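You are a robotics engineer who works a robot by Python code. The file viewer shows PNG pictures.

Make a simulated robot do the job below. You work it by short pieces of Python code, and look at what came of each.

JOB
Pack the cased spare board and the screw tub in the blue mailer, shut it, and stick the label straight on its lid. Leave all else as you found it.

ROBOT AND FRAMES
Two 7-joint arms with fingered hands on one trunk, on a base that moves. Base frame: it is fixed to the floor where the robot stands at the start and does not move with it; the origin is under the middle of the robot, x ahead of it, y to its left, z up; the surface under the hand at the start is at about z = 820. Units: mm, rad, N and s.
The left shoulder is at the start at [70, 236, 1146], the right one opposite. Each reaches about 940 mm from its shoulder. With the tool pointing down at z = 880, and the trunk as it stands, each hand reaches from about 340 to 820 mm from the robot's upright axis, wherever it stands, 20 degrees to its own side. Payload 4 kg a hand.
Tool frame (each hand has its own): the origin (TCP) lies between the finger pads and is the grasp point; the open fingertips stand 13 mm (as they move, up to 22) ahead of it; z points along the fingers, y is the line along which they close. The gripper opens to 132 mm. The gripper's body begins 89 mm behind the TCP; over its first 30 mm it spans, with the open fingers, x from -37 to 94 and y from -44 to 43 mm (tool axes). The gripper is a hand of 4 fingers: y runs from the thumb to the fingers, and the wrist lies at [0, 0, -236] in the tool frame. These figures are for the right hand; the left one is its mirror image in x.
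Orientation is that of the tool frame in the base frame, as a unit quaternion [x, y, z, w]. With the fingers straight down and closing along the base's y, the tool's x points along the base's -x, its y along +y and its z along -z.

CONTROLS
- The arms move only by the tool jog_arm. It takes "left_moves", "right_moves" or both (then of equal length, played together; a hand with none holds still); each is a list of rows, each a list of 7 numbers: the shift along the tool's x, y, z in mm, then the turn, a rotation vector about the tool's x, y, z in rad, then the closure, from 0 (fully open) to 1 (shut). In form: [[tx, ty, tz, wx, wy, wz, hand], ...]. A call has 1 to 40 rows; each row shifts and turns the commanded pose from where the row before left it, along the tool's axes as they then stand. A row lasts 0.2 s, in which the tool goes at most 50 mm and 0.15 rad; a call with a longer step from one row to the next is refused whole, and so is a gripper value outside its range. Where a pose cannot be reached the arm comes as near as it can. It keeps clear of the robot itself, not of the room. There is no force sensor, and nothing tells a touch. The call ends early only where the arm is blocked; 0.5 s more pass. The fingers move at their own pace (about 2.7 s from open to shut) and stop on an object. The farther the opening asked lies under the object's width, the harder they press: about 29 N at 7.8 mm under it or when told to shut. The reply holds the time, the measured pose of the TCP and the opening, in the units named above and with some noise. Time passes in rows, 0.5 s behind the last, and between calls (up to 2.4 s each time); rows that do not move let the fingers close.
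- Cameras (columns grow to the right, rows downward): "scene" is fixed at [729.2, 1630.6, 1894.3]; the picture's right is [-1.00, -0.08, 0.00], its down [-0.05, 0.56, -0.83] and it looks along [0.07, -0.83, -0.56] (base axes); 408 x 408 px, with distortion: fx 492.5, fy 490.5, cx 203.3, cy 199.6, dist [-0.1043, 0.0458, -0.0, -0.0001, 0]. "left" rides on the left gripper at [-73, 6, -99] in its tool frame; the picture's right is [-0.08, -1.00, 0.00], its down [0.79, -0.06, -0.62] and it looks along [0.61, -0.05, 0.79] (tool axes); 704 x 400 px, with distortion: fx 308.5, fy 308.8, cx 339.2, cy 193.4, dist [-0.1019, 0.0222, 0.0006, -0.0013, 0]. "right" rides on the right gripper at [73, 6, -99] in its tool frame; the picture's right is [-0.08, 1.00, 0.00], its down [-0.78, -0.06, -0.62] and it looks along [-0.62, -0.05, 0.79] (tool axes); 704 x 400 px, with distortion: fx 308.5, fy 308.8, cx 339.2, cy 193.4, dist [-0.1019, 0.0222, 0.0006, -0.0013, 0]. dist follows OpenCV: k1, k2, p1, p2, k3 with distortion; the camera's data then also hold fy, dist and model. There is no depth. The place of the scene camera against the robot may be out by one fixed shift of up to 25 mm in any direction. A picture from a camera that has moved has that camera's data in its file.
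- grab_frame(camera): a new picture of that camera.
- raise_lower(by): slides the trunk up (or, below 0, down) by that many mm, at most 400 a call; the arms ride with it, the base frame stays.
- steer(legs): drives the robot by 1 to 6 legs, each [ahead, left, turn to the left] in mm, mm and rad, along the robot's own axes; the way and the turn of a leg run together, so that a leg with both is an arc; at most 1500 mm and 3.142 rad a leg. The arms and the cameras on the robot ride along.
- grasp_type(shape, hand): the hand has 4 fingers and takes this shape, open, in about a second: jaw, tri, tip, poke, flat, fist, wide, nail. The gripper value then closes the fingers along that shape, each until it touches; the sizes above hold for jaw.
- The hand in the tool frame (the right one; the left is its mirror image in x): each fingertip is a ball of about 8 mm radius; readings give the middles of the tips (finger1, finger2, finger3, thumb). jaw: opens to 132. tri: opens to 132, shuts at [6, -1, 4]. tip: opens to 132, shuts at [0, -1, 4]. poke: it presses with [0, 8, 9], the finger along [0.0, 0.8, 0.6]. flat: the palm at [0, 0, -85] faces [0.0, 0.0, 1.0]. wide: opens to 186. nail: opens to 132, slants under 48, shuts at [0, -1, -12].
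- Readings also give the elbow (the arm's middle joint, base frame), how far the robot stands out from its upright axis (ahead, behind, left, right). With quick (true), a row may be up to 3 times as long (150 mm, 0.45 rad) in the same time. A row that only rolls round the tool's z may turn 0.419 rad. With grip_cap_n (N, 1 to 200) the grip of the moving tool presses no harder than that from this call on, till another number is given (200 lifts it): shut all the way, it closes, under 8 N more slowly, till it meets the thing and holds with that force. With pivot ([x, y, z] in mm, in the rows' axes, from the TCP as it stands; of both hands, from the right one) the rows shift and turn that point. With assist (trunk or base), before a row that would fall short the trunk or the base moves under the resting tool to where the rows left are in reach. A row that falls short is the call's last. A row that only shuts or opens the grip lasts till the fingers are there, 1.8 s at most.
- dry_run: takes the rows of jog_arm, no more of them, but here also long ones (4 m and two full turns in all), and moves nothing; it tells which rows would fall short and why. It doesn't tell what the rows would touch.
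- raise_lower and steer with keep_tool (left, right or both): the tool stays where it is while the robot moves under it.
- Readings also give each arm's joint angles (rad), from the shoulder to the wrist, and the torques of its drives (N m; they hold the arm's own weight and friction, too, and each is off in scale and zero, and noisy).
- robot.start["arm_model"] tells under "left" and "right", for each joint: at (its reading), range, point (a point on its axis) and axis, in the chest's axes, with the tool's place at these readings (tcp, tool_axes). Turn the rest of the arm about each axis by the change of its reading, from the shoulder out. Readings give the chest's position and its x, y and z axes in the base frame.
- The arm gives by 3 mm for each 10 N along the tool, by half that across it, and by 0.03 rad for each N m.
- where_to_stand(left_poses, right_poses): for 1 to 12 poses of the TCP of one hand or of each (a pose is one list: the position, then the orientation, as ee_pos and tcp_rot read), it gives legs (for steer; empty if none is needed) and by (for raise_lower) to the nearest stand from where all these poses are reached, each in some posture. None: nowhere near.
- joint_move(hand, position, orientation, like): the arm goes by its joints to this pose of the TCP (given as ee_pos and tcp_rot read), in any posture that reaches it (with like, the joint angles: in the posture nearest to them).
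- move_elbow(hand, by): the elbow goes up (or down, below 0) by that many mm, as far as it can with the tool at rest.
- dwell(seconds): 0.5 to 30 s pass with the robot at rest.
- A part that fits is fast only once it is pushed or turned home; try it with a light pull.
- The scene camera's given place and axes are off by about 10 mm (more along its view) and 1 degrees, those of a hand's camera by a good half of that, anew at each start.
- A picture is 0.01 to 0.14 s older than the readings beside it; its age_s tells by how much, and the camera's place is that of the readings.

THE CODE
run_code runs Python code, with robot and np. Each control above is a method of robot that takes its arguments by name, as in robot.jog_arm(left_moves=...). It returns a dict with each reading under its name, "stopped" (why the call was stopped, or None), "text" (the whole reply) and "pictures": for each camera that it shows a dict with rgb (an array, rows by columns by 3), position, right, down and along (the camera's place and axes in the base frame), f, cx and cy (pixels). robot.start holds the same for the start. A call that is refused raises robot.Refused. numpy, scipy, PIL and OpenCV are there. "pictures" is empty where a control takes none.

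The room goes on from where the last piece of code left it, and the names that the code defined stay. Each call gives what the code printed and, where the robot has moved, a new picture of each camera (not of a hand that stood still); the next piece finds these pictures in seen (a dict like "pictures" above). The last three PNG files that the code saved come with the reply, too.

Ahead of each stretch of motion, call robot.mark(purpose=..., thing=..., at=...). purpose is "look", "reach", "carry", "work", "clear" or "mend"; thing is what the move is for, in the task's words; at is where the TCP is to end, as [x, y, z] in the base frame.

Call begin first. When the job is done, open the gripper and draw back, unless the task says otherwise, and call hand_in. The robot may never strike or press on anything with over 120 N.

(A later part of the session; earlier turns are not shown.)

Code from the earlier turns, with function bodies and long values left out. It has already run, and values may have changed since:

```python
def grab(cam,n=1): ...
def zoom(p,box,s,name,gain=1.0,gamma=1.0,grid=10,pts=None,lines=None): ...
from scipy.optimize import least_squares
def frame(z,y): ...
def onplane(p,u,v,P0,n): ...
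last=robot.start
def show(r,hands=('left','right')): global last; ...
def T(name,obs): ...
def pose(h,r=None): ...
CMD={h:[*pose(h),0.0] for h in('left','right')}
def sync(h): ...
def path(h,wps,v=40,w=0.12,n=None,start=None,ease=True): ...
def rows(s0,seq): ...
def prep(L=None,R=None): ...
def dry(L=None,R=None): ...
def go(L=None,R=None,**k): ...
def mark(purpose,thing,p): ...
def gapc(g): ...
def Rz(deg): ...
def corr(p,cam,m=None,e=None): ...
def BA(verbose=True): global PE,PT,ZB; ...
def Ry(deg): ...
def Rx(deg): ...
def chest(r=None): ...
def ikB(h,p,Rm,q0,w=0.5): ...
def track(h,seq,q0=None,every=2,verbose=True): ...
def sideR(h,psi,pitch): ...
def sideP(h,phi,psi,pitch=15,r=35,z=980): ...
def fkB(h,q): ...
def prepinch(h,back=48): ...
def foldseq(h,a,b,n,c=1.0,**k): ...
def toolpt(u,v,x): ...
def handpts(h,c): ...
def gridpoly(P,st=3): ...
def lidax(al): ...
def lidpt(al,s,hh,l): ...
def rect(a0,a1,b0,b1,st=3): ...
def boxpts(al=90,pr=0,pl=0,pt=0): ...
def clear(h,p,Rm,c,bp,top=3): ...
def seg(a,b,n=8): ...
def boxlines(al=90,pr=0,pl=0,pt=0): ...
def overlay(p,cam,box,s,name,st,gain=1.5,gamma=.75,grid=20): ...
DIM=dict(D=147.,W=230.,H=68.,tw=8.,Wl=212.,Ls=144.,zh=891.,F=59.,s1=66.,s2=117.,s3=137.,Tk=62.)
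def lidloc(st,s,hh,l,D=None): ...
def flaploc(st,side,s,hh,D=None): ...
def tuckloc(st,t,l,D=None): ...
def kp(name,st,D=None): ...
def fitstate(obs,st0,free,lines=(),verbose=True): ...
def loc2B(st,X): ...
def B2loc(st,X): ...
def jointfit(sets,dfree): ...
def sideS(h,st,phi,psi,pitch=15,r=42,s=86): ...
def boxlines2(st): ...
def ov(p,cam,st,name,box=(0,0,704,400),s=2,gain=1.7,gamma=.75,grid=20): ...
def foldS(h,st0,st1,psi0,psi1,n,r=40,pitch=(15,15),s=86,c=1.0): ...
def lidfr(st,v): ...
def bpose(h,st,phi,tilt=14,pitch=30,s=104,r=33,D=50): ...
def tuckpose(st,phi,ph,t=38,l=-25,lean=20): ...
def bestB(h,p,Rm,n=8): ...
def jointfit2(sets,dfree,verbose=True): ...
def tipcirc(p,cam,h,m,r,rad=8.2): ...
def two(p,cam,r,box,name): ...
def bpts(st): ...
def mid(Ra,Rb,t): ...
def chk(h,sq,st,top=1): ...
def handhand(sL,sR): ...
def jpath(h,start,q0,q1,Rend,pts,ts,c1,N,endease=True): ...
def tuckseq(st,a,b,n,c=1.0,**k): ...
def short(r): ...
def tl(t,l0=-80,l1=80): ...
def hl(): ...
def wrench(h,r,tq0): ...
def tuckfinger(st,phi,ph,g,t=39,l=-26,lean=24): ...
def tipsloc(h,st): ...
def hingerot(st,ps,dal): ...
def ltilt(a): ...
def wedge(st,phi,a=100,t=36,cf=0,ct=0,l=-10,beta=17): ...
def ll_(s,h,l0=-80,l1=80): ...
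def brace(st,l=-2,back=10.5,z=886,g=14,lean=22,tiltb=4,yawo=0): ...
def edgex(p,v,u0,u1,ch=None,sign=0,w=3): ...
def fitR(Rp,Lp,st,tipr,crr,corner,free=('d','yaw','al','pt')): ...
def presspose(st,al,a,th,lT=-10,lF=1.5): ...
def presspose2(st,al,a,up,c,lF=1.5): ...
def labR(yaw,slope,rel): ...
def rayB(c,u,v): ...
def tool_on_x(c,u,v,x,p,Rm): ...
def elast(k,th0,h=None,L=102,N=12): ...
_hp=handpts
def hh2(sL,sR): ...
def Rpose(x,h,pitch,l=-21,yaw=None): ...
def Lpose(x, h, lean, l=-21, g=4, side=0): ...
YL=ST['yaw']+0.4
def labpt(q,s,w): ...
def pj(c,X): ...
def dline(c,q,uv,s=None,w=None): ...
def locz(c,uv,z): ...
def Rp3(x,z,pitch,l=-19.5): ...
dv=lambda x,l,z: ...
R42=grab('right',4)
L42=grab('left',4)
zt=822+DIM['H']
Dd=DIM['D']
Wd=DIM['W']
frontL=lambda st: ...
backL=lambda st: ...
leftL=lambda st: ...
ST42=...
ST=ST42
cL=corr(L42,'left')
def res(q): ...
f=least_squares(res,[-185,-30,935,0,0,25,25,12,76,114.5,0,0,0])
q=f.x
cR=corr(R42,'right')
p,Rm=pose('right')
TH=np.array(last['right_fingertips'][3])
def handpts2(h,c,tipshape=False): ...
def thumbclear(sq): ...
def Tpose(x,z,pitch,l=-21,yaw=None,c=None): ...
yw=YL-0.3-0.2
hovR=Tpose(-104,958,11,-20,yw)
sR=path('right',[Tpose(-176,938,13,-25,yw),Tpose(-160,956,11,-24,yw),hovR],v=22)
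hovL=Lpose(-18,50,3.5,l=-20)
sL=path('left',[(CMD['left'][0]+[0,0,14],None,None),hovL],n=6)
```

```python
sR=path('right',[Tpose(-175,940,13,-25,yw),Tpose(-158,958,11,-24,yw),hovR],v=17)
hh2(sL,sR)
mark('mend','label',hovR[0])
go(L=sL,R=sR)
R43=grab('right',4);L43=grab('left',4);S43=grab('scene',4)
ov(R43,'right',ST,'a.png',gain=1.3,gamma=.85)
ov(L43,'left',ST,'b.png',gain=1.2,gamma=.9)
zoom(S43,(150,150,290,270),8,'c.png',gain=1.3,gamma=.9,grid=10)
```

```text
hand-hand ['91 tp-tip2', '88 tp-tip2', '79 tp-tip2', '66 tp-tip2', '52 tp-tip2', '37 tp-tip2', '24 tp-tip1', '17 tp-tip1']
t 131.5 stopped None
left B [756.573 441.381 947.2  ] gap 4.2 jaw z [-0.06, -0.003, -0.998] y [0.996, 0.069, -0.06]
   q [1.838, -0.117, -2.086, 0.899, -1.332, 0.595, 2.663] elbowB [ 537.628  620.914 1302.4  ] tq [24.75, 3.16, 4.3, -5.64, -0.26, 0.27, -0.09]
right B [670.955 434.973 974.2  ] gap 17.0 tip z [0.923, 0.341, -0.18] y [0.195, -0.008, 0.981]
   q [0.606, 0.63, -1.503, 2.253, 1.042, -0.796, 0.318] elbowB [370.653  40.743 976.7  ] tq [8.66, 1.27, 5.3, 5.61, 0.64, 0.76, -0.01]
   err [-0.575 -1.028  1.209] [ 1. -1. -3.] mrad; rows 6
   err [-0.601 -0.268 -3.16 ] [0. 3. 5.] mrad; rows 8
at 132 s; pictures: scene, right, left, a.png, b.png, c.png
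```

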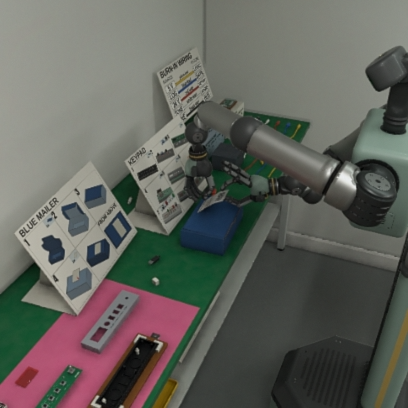

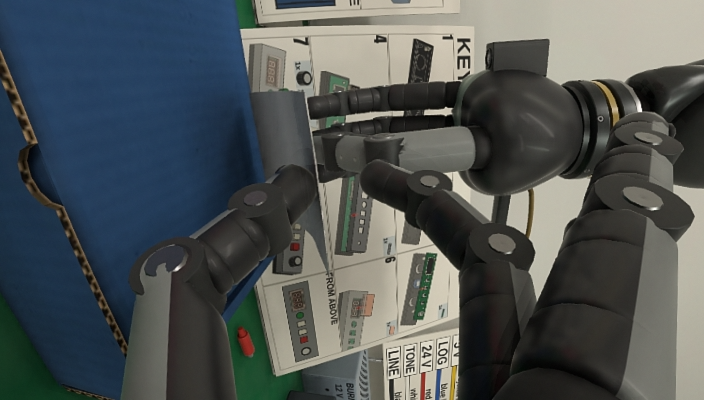

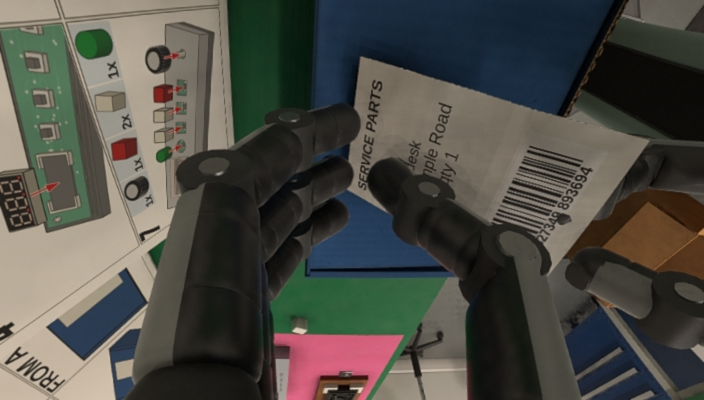

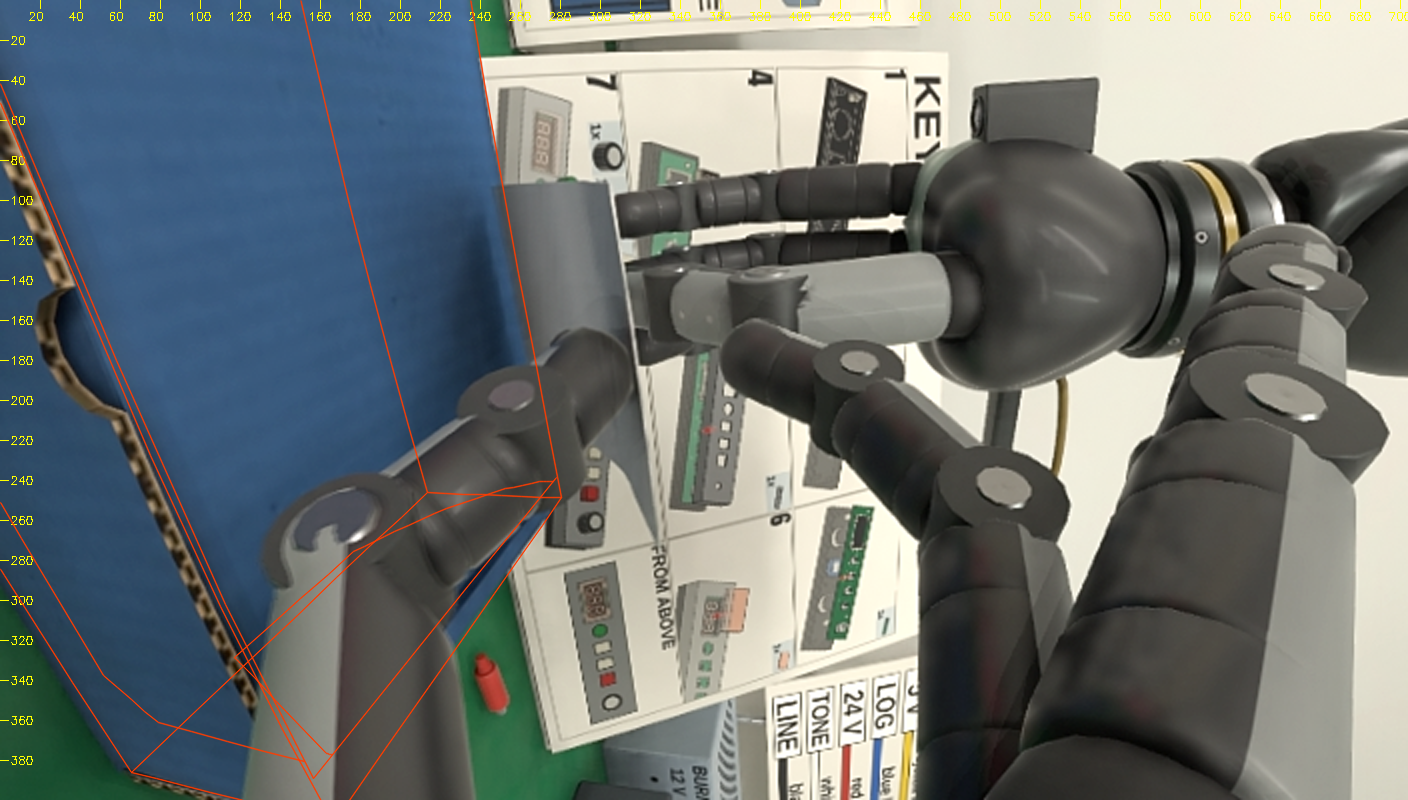

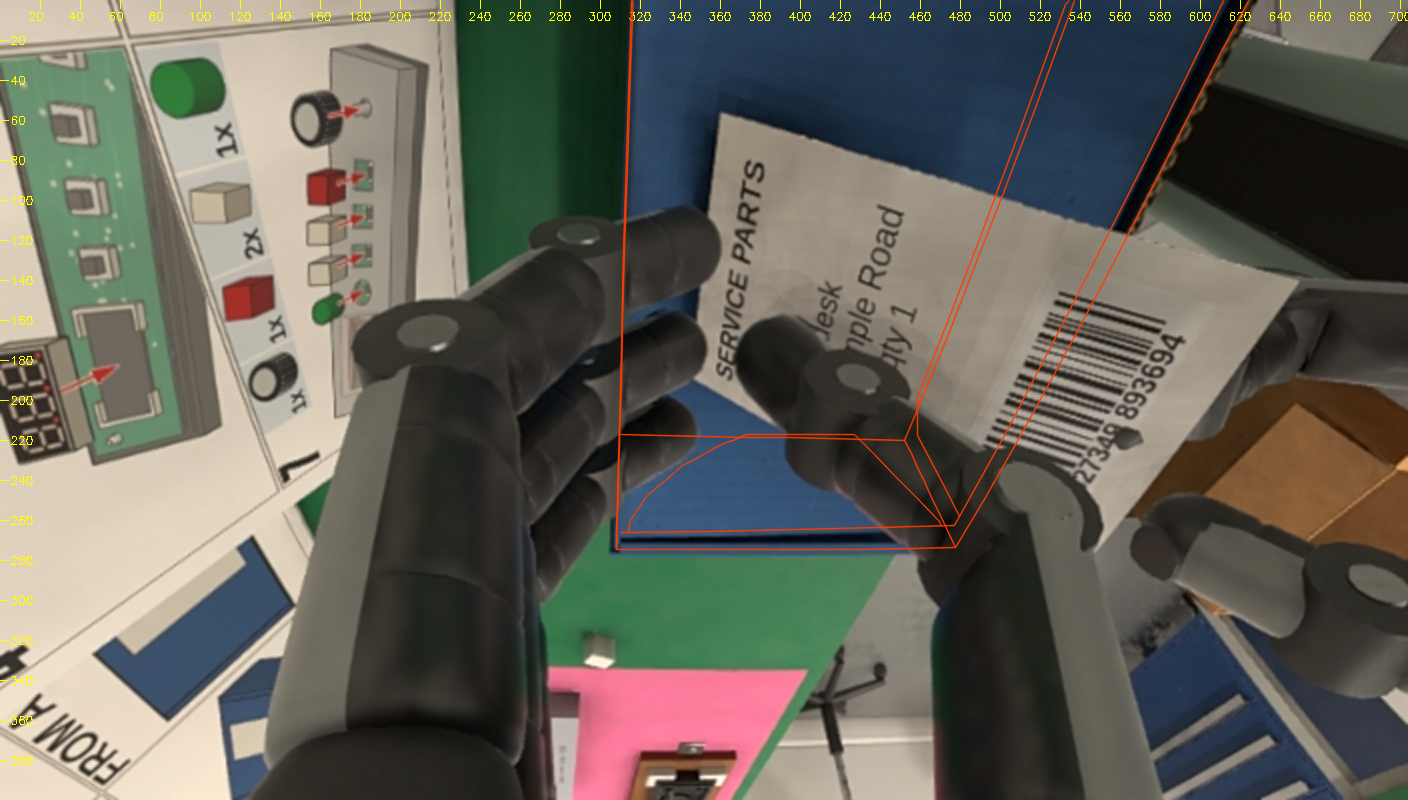

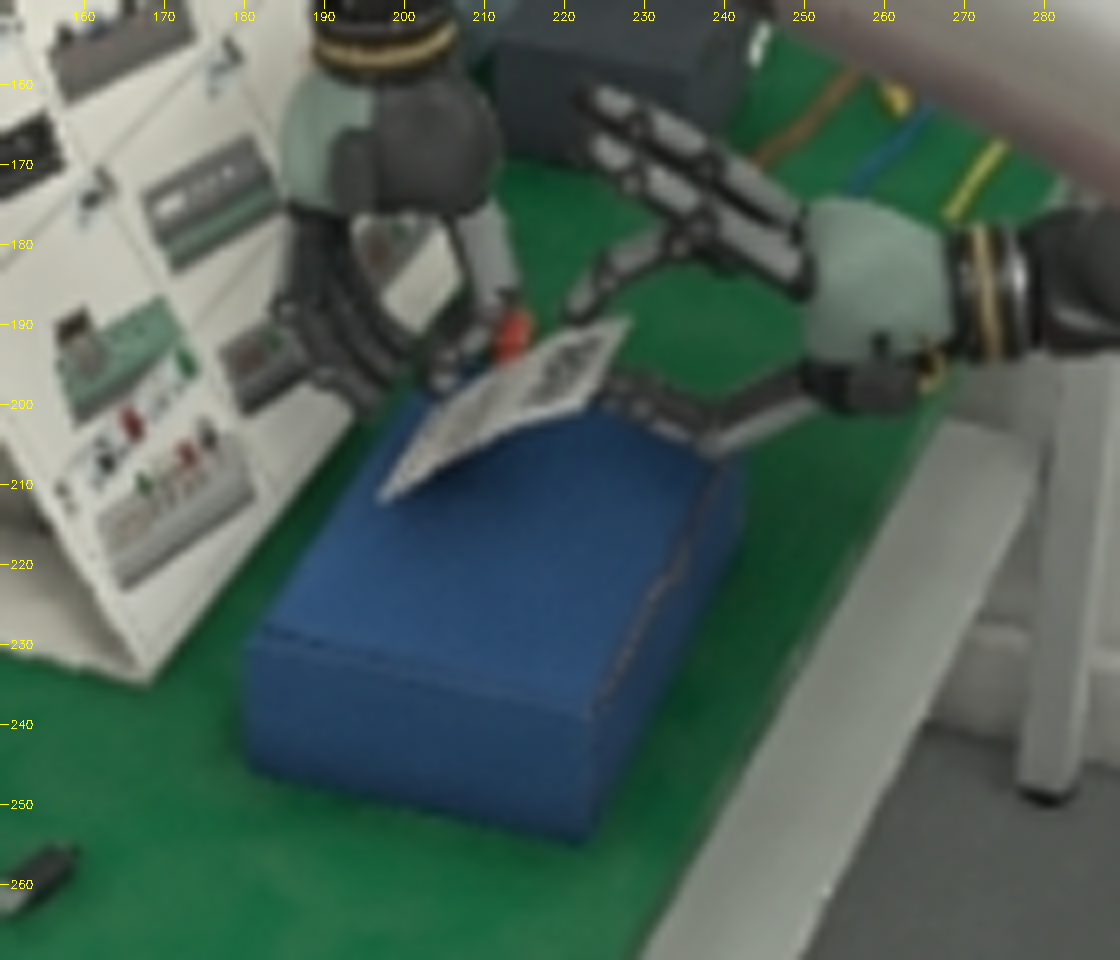

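```python
zoom(L43,(295,0,425,290),5,'a.png',gain=1.6,gamma=.65,grid=10)
zoom(L43,(500,0,680,290),5,'b.png',gain=1.6,gamma=.65,grid=10)
zoom(R43,(220,70,350,290),6,'c.png',gain=1.5,gamma=.75,grid=10)
```

```text
at 132 s; pictures: a.png, b.png, c.png
```

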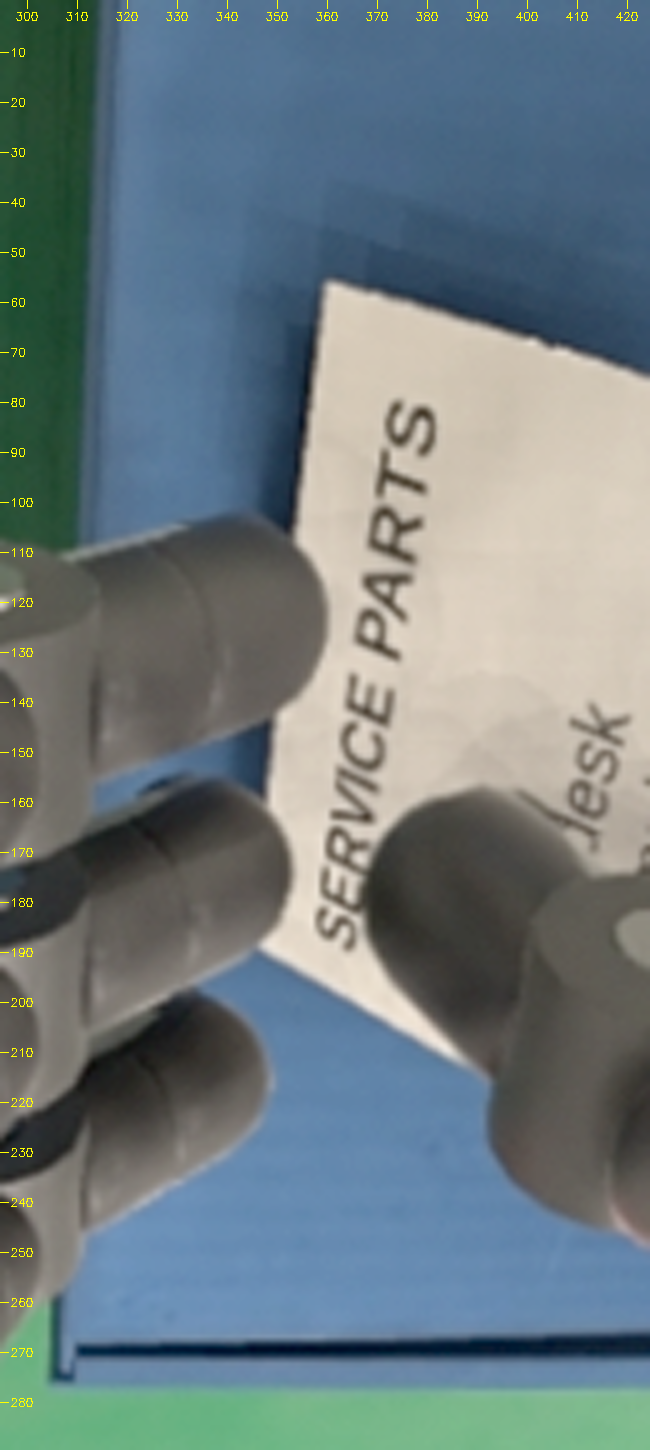

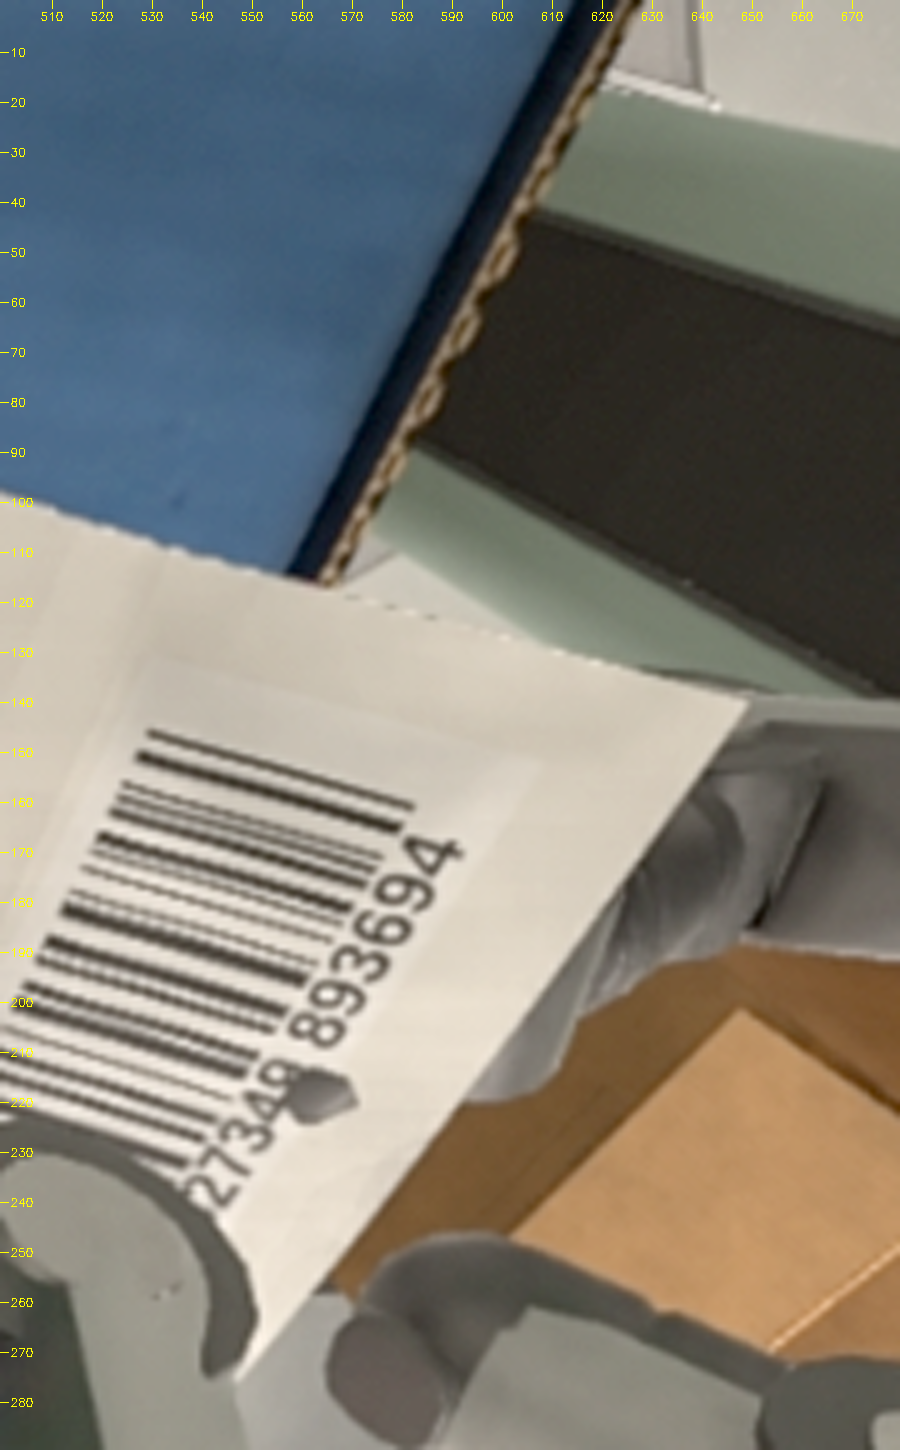

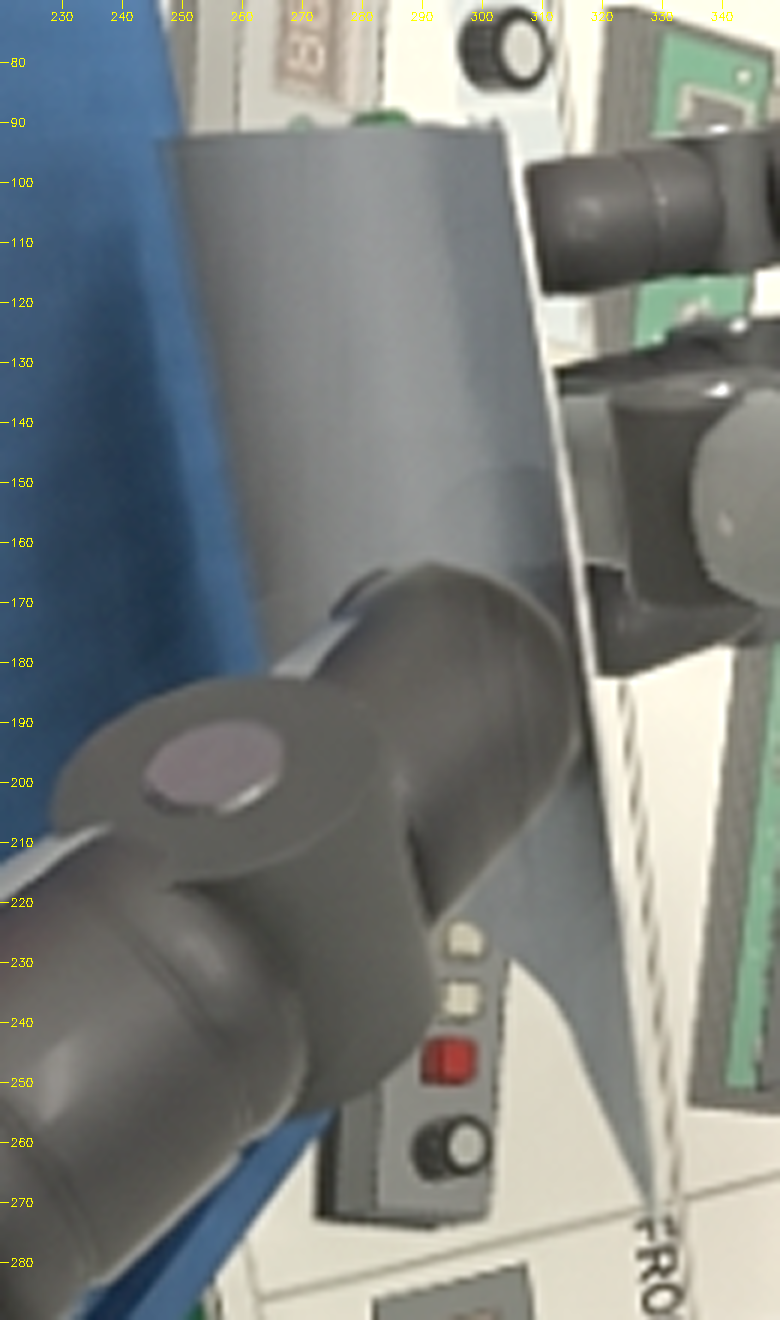

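```python
cL=corr(L43,'left');cR=corr(R43,'right')
def res(q):
    cl_=dict(cL);cl_['position']=np.array(cL['position'])+q[10:13]
    r=[]
    for c,s,w,uv in[(cl_,1,-1,(359.7,55.5)),(cl_,1,1,(345.5,188.7)),(cl_,0,-1,(649.5,139.7)),(cl_,0,1,(546,277)),(cR,1,1,(245.3,93)),(cR,0,1,(304,90.5)),(cR,0,-1,(329,274))]:
        r+=list(pj(c,labpt(q,np.array(float(s)),np.array(float(w))))[0]-uv)
    for uv in[(592,221)]: r.append(dline(cl_,q,np.array(uv),s=0))
    for uv in[(425,75),(500,97.5),(563,117)]: r.append(dline(cl_,q,np.array(uv),w=-1))
    for uv in[(386,212)]: r.append(dline(cl_,q,np.array(uv),w=1))
    r.append(dline(cR,q,np.array((264,180)),s=1));r.append(dline(cR,q,np.array((304,229)),w=-1))
    r+=[(q[8]-76)/1.0,(q[9]-114)/1.5]+list(q[10:13]/2.0)
    return np.array(r)
f=least_squares(res,[-107,-22,968,0,0,28,42,42,76,114.5,0,0,0]);q=f.x;print(q.round(2));print(f.fun.round(1))
for s in(0,1/3,2/3,1): print(s,labpt(q,np.array([s,s]),np.array([-1.,1])).round(1))
p,Rm=pose('right');print('thumb',B2loc(ST,p+Rm@np.array(last['right_fingertips'][3])))
print('L back',[locz(cL,uv,891).round(1) for uv in[(314.7,3),(310,106),(304.7,276.5)]])
print('L front outer',[locz(cL,uv,891).round(1) for uv in[(629,0),(567.5,116)]])
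print('L left outer',[locz(cL,uv,891).round(1) for uv in[(304.7,276.5),(424,277)]])
print('left tips',B2loc(ST,pose('left')[0]+np.array(last['left_fingertips'])@pose('left')[1].T))
```

```text
[-109.32  -20.19  968.97    0.6    -0.09   29.73   37.04   46.34   75.19
  114.48    0.61   -0.25   -0.12]
[ 0.1  0.2  0.9 -2.6  0.9  0.1 -1.3  2.9  1.5 -2.5 -0.8  0.9 -0.3  0.6
  1.2 -1.3 -0.4  1.1  1.2  0.2  0.4 -0.8  0.3  0.3 -0.1 -0.1]
0 [[-108.9  -57.8  969. ]
 [-109.7   17.4  968.9]]
0.3333333333333333 [[-75.8 -57.5 950.1]
 [-76.6  17.7 950. ]]
0.6666666666666666 [[-45.3 -57.2 927.1]
 [-46.1  18.  927. ]]
1 [[-19.  -57.  899.5]
 [-19.8  18.2 899.4]]
thumb [-103.783  -19.732  955.799]
L back [array([  1.8, -76.3, 891. ]), array([  2.5, -27.4, 891. ]), array([  3.9, 119.1, 891. ])]
L front outer [array([-149.5,  -94.5,  891. ]), array([-148.8,  -32.9,  891. ])]
L left outer [array([  3.9, 119.1, 891. ]), array([-98.1, 120. , 891. ])]
left tips [[ -8.812 -44.207 941.891]
 [ -7.364 -20.509 939.829]
 [ -8.88    2.296 940.148]
 [-29.582 -21.346 943.567]]
at 132 s; pictures: none, as the robot has not moved
```

```python
yw=yw-0.9
wp=[Tpose(-99.5,952,11,-19.5,yw),Tpose(-99,948,11.3,-19.5,yw),Tpose(-107.5,936,12.3,-19.5,yw),Tpose(-113,923.5,13.3,-19.5,yw),Tpose(-115,915,14,-19.5,yw)]
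sR=path('right',wp,n=9)
lowL=Lpose(-36,24,5,l=-19.5)
sL=path('left',[(Lpose(-26,36,4.3,l=-19.7)),lowL],n=9)
hh2(sL,sR);thumbclear(sR)
for s,t in zip(sR,sL): print(B2loc(ST,s[0]+s[1]@TH).round(1),B2loc(ST,t[0]+t[1]@[0,-11,4.3]).round(1))
hh2([Lpose(-37,3,5,l=-19.5)],[sR[-1]])
print(short(robot.dry_run(**prep(sL,sR))))
mark('carry','label',sR[-1][0])
go(L=sL,R=sR)
R44=grab('right',4);L44=grab('left',4);S44=grab('scene',4)
zoom(R44,(100,0,600,400),2,'a.png',gain=1.5,gamma=.8,grid=20)
zoom(L44,(250,0,650,330),3,'b.png',gain=1.6,gamma=.7,grid=10)
zoom(S44,(150,150,290,270),8,'c.png',gain=1.3,gamma=.9,grid=10)
p,Rm=pose('right');print('thumb',B2loc(ST,p+Rm@np.array(last['right_fingertips'][3])))
print('left tips',B2loc(ST,pose('left')[0]+np.array(last['left_fingertips'])@pose('left')[1].T))
```

```text
hand-hand ['14 tp-tip1', '10 tp-tip1', '8 tp-tip1', '10 tp-tip1', '12 tp-tip1', '13 tp-tip1', '13 tp-tip1', '13 tp-tip1', '13 tp-tip1']
right-box ['37.4 tp', '32.6 tp', '27.0 tp', '22.9 tp', '19.4 tp', '15.9 tp', '12.4 tm', '8.3 tm', '6.4 tm']
[-101.9  -19.7  956.1] [-29.7 -20.  940.8]
[-99.4 -19.5 951.5] [-31.3 -19.9 937.6]
[-99.7 -19.5 945.4] [-33.4 -19.8 934. ]
[-104.1  -19.5  940.2] [-35.6 -19.7 930.5]
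[-108.1  -19.5  934.9] [-38.  -19.7 927. ]
[-111.   -19.5  929. ] [-40.5 -19.6 923.7]
[-113.2  -19.5  922.9] [-43.3 -19.6 920.5]
[-114.5  -19.5  917.6] [-45.7 -19.5 917.9]
[-115.   -19.5  915. ] [-46.9 -19.5 916.7]
hand-hand ['9 tp-tip1']
['every row is in reach']
t 134.8 stopped None
left B [738.455 442.024 919.5  ] gap 4.2 jaw z [-0.084, 0.001, -0.996] y [0.994, 0.075, -0.083]
   q [1.812, -0.086, -2.084, 0.991, -1.285, 0.56, 2.735] elbowB [ 542.108  629.663 1292.1  ] tq [24.24, 2.0, 4.64, -5.01, -0.45, 0.24, -0.12]
right B [662.197 435.658 932.5  ] gap 19.0 tip z [0.916, 0.329, -0.229] y [0.244, -0.004, 0.97]
   q [0.555, 0.621, -1.532, 2.197, 1.052, -0.759, 0.347] elbowB [354.595  43.437 968.5  ] tq [9.05, 1.38, 4.96, 5.87, 0.59, 0.77, 0.02]
   err [-0.835  0.413 -0.481] [ 7. -3.  2.] mrad; rows 9
   err [ 0.651  0.659 -1.812] [-2.  1.  8.] mrad; rows 9
thumb [-114.31   -19.275  914.62 ]
left tips [[-26.839 -42.166 913.832]
 [-25.567 -18.449 911.876]
 [-27.198   4.344 912.365]
 [-47.686 -19.431 916.13 ]]
at 135 s; pictures: scene, right, left, a.png, b.png, c.png
```

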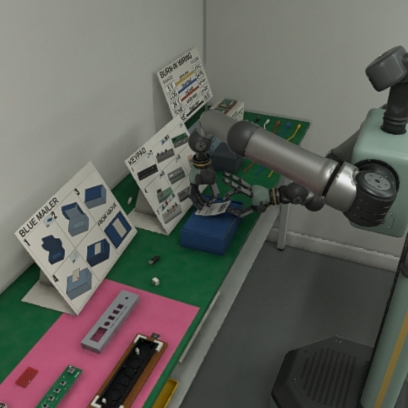

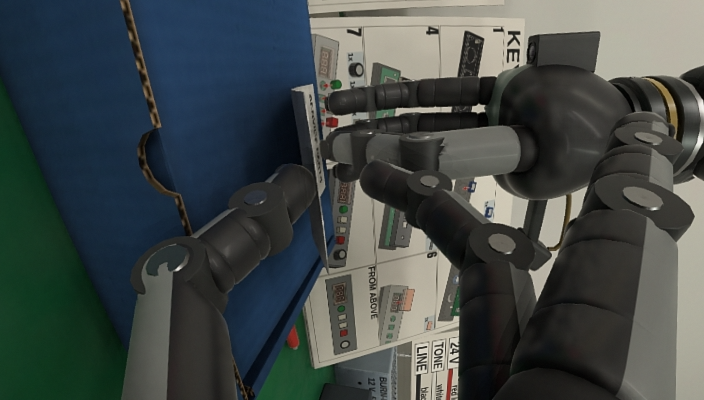

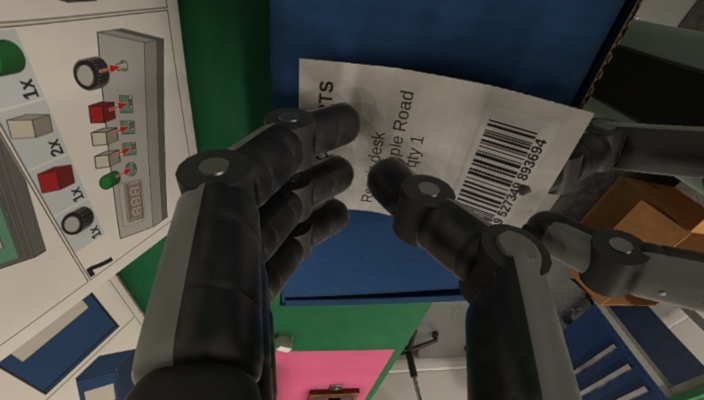

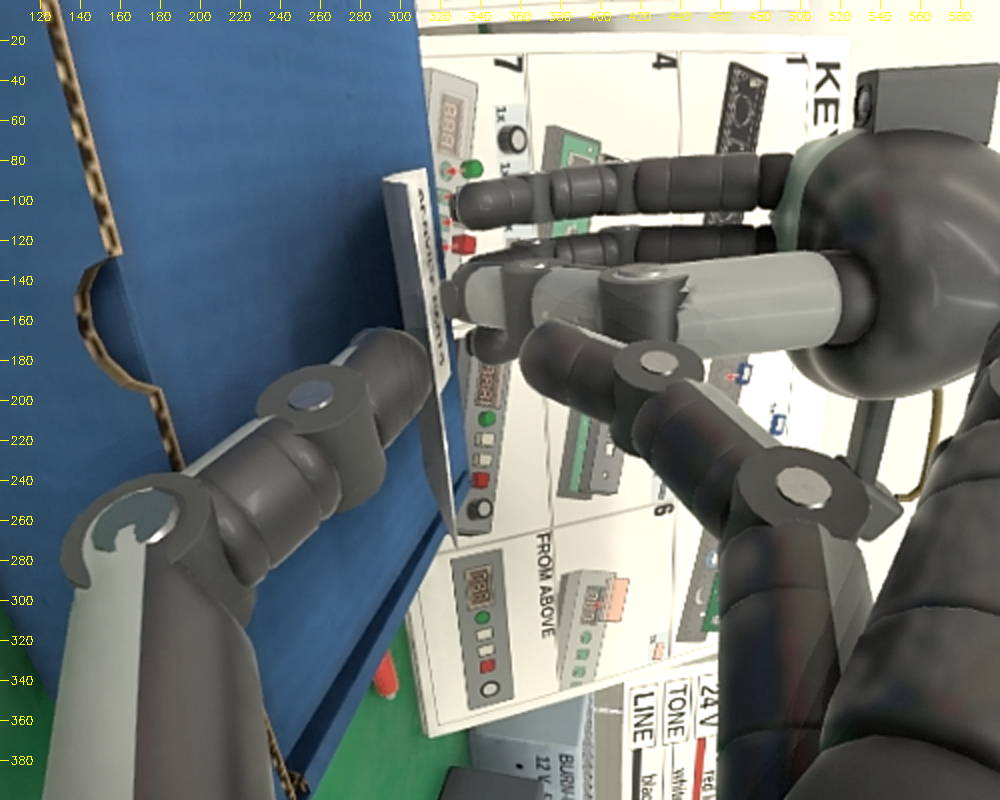

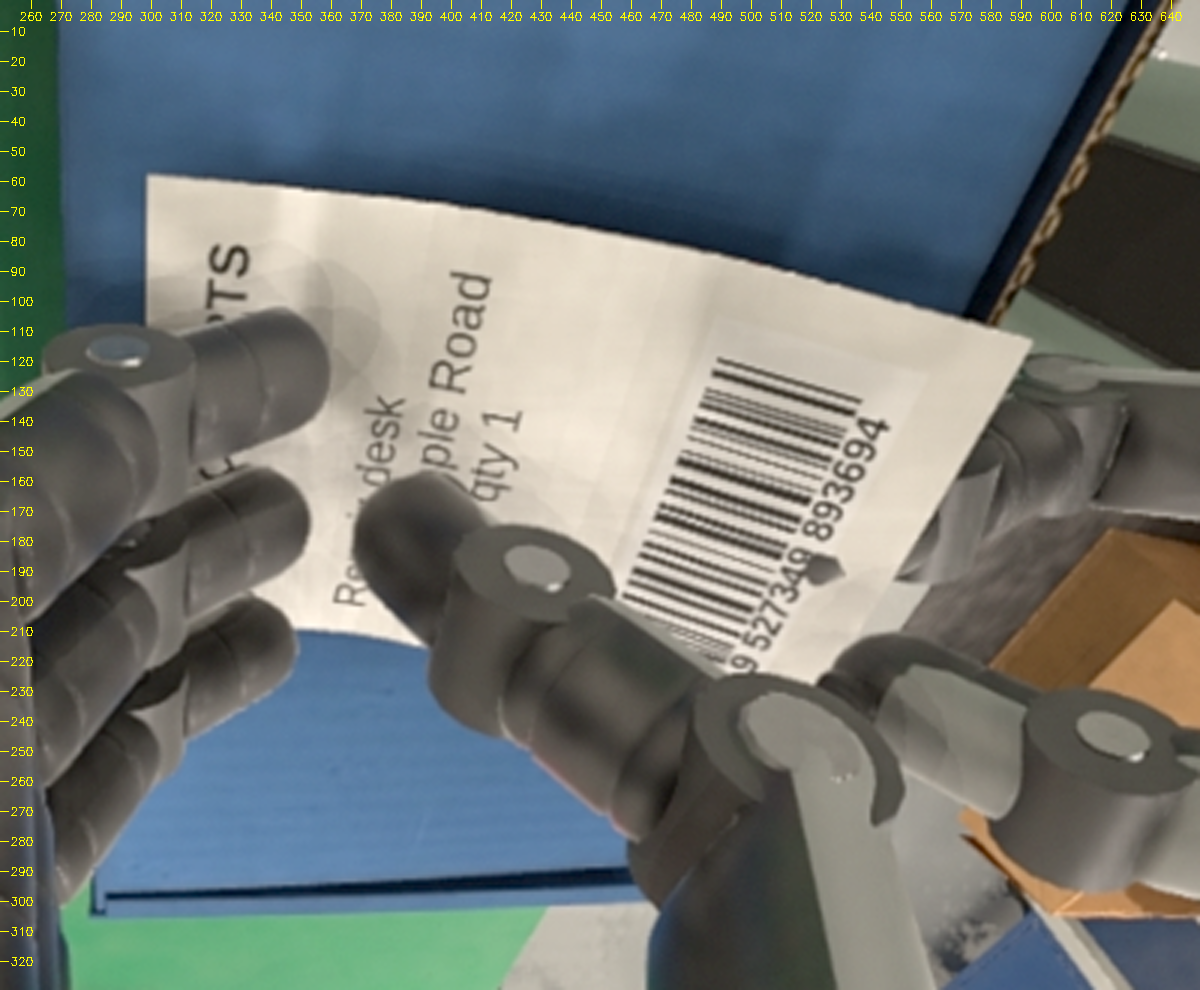

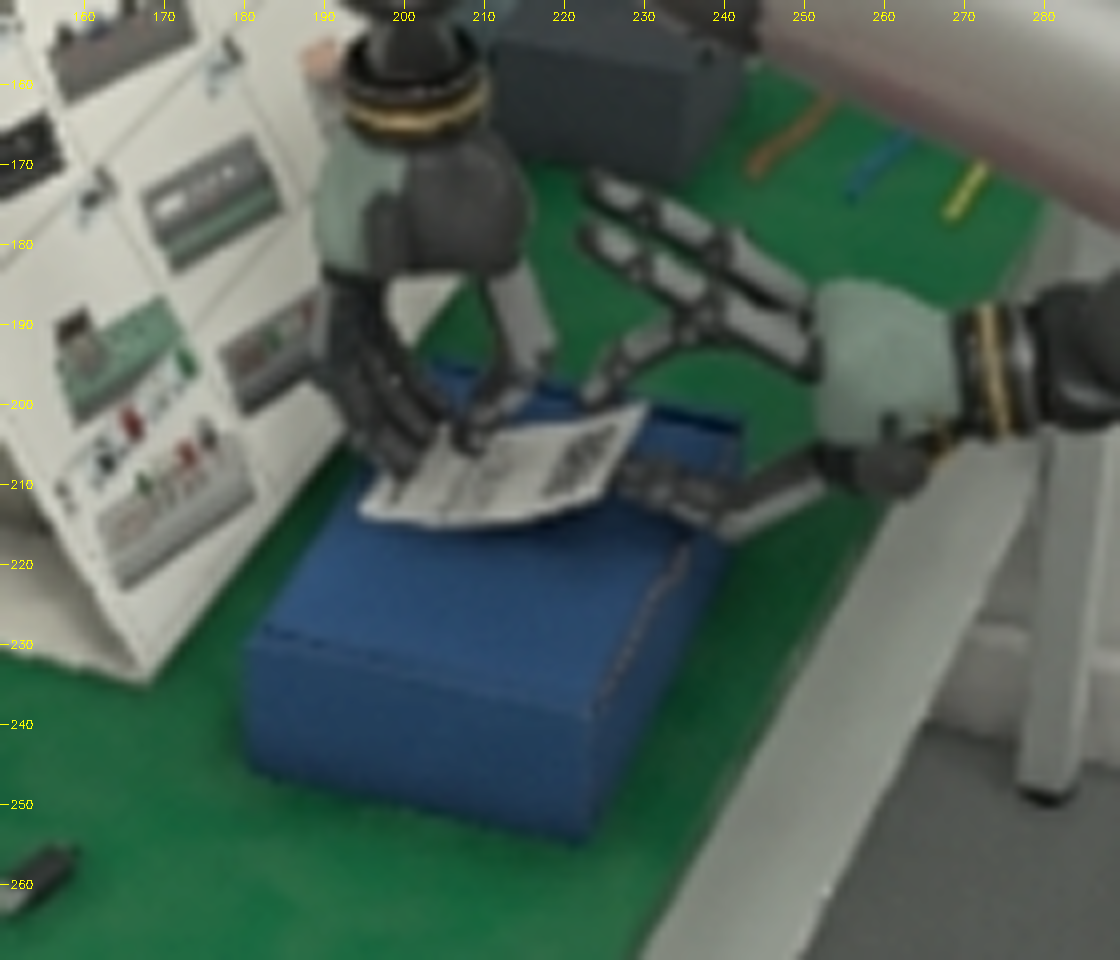

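```python
cL=corr(L44,'left');cR=corr(R44,'right')
def res(q):
    cl_=dict(cL);cl_['position']=np.array(cL['position'])+q[10:13]
    r=[]
    for c,s,w,uv in[(cl_,1,-1,(298.5,57.3)),(cl_,0,-1,(594,112.7)),(cR,1,1,(312,84)),(cR,0,1,(304,90.5)),(cR,0,-1,(328.5,274))]:
        r+=list(pj(c,labpt(q,np.array(float(s)),np.array(float(w))))[0]-uv)
    for uv in[(548,193),(523,227)]: r.append(dline(cl_,q,np.array(uv),s=0))
    for uv in[(350,62),(440,74),(530,95.5)]: r.append(dline(cl_,q,np.array(uv),w=-1))
    for uv in[(350,209.5),(388,214.7)]: r.append(dline(cl_,q,np.array(uv),w=1))
    r.append(dline(cl_,q,np.array((298,107)),s=1));r.append(dline(cR,q,np.array((325,188)),s=1))
    r+=[(q[8]-76)/1.0,(q[9]-114)/1.5]+list(q[10:13]/2.0)
    return np.array(r)
f=least_squares(res,[-120,-20,927,0,0,32,18,5,76,114.5,0,0,0]);q=f.x;print(q.round(2));print(f.fun.round(1))
for s in(0,1/3,2/3,1): print(s,labpt(q,np.array([s,s]),np.array([-1.,1])).round(1))
print('L back',[locz(cL,uv,891).round(1) for uv in[(268.7,3),(271.3,108),(279.5,305.5)]])
print('L front outer',[locz(cL,uv,891).round(1) for uv in[(642,0),(584.5,107)]])
print('L left outer',[locz(cL,uv,891).round(1) for uv in[(279.5,305.5),(464,300.5)]])
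print('far edge',[locz(cL,uv,892).round(1) for uv in[(298.5,57.3),(298,107)]])
```

```text
[-116.6   -19.14  926.23   -0.65   -0.08   32.53   15.82    5.41   76.1
  113.69    0.15   -0.17   -0.43]
[ 0.2 -0.4  0.   0.8  0.1 -0.7 -0.1  0.3  0.1  0.   1.6 -1.4  0.2 -0.5
  0.6  0.3 -0.1  0.2  0.1  0.1 -0.2  0.1 -0.1 -0.2]
0 [[-117.   -57.2  926.3]
 [-116.2   18.9  926.2]]
0.3333333333333333 [[-85.1 -57.6 905.9]
 [-84.2  18.5 905.8]]
0.6666666666666666 [[-48.6 -58.  895.6]
 [-47.8  18.1 895.5]]
1 [[-10.9 -58.4 892. ]
 [-10.   17.7 891.9]]
L back [array([ -0.1, -76.5, 891. ]), array([  0.6, -36. , 891. ]), array([  3.6, 119. , 891. ])]
L front outer [array([-148.9,  -93.3,  891. ]), array([-149.6,  -46.4,  891. ])]
L left outer [array([  3.6, 119. , 891. ]), array([-144. ,  120.4,  891. ])]
far edge [array([-11., -58., 892.]), array([-10.9, -37.3, 892. ])]
at 135 s; pictures: none, as the robot has not moved
```

```python
pL,RL,cL_=CMD['left']
sL=[(pL+dv(*d),RL,cL_) for d in[(0,0,-3),(.3,0,-7.5),(.5,0,-11.5),(.5,0,-14.5),(.5,0,-17),(.5,0,-19),(.5,0,-20),(.5,0,-20)]]
pR,RR,cR_=CMD['right']
sR=[(pR+dv(*d),RR,cR_) for d in[(-1.5,0,0),(-3,0,0),(-3,0,0)]]
hh2(sL,sR)
tq0=np.array(last['left_joint torques'])
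mark('work','label',sL[-1][0])
go(L=sL,R=sR)
print('left tips',B2loc(ST,pose('left')[0]+np.array(last['left_fingertips'])@pose('left')[1].T),last['left_fingertips'])
p,Rm=pose('right');print('thumb',B2loc(ST,p+Rm@np.array(last['right_fingertips'][3])))
print(np.array(last['left_joint torques'])-tq0)
R45=grab('right',4);L45=grab('left',4);S45=grab('scene',4)
zoom(R45,(100,0,600,400),2,'a.png',gain=1.5,gamma=.8,grid=20)
zoom(L45,(250,0,680,330),3,'b.png',gain=1.6,gamma=.7,grid=10)
zoom(S45,(150,150,290,270),8,'c.png',gain=1.3,gamma=.9,grid=10)
```

```text
hand-hand ['13 tp-tip1', '13 tp-tip1', '13 tp-tip1', '13 tp-tip1', '13 tp-tip1', '13 tp-tip1', '13 tp-tip1', '13 tp-tip1']
t 137.2 stopped None
left B [741.426 441.322 904.5  ] gap 4.1 jaw z [-0.084, -0.007, -0.996] y [0.994, 0.072, -0.084]
   q [1.778, -0.093, -2.093, 0.963, -1.267, 0.548, 2.726] elbowB [ 544.317  628.076 1280.2  ] tq [18.7, 0.62, 2.14, -2.88, -0.14, 0.38, -0.12]
right B [658.433 435.256 932.1  ] gap 18.7 tip z [0.916, 0.33, -0.228] y [0.242, -0.004, 0.97]
   q [0.56, 0.623, -1.55, 2.201, 1.07, -0.756, 0.34] elbowB [356.99   40.016 969.1  ] tq [8.44, 2.15, 4.69, 5.15, 0.57, 0.82, 0.11]
   err [ 1.638 -0.326  4.519] [-0. -3. -0.] mrad; rows 8
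   err [-0.121  0.474 -2.212] [-3. -1.  9.] mrad; rows 3
left tips [[-25.142 -43.347 898.391]
 [-24.715 -19.447 898.645]
 [-24.281   2.852 897.796]
 [-44.777 -20.343 901.139]] [[-23.4, 8.8, 5.4], [0.5, 9.2, 5.1], [22.8, 9.7, 5.9], [-0.4, -11.0, 4.3]]
thumb [-118.469  -18.78   912.887]
[-5.54 -1.38 -2.5   2.13  0.31  0.14  0.  ]
at 137 s; pictures: scene, right, left, a.png, b.png, c.png
```

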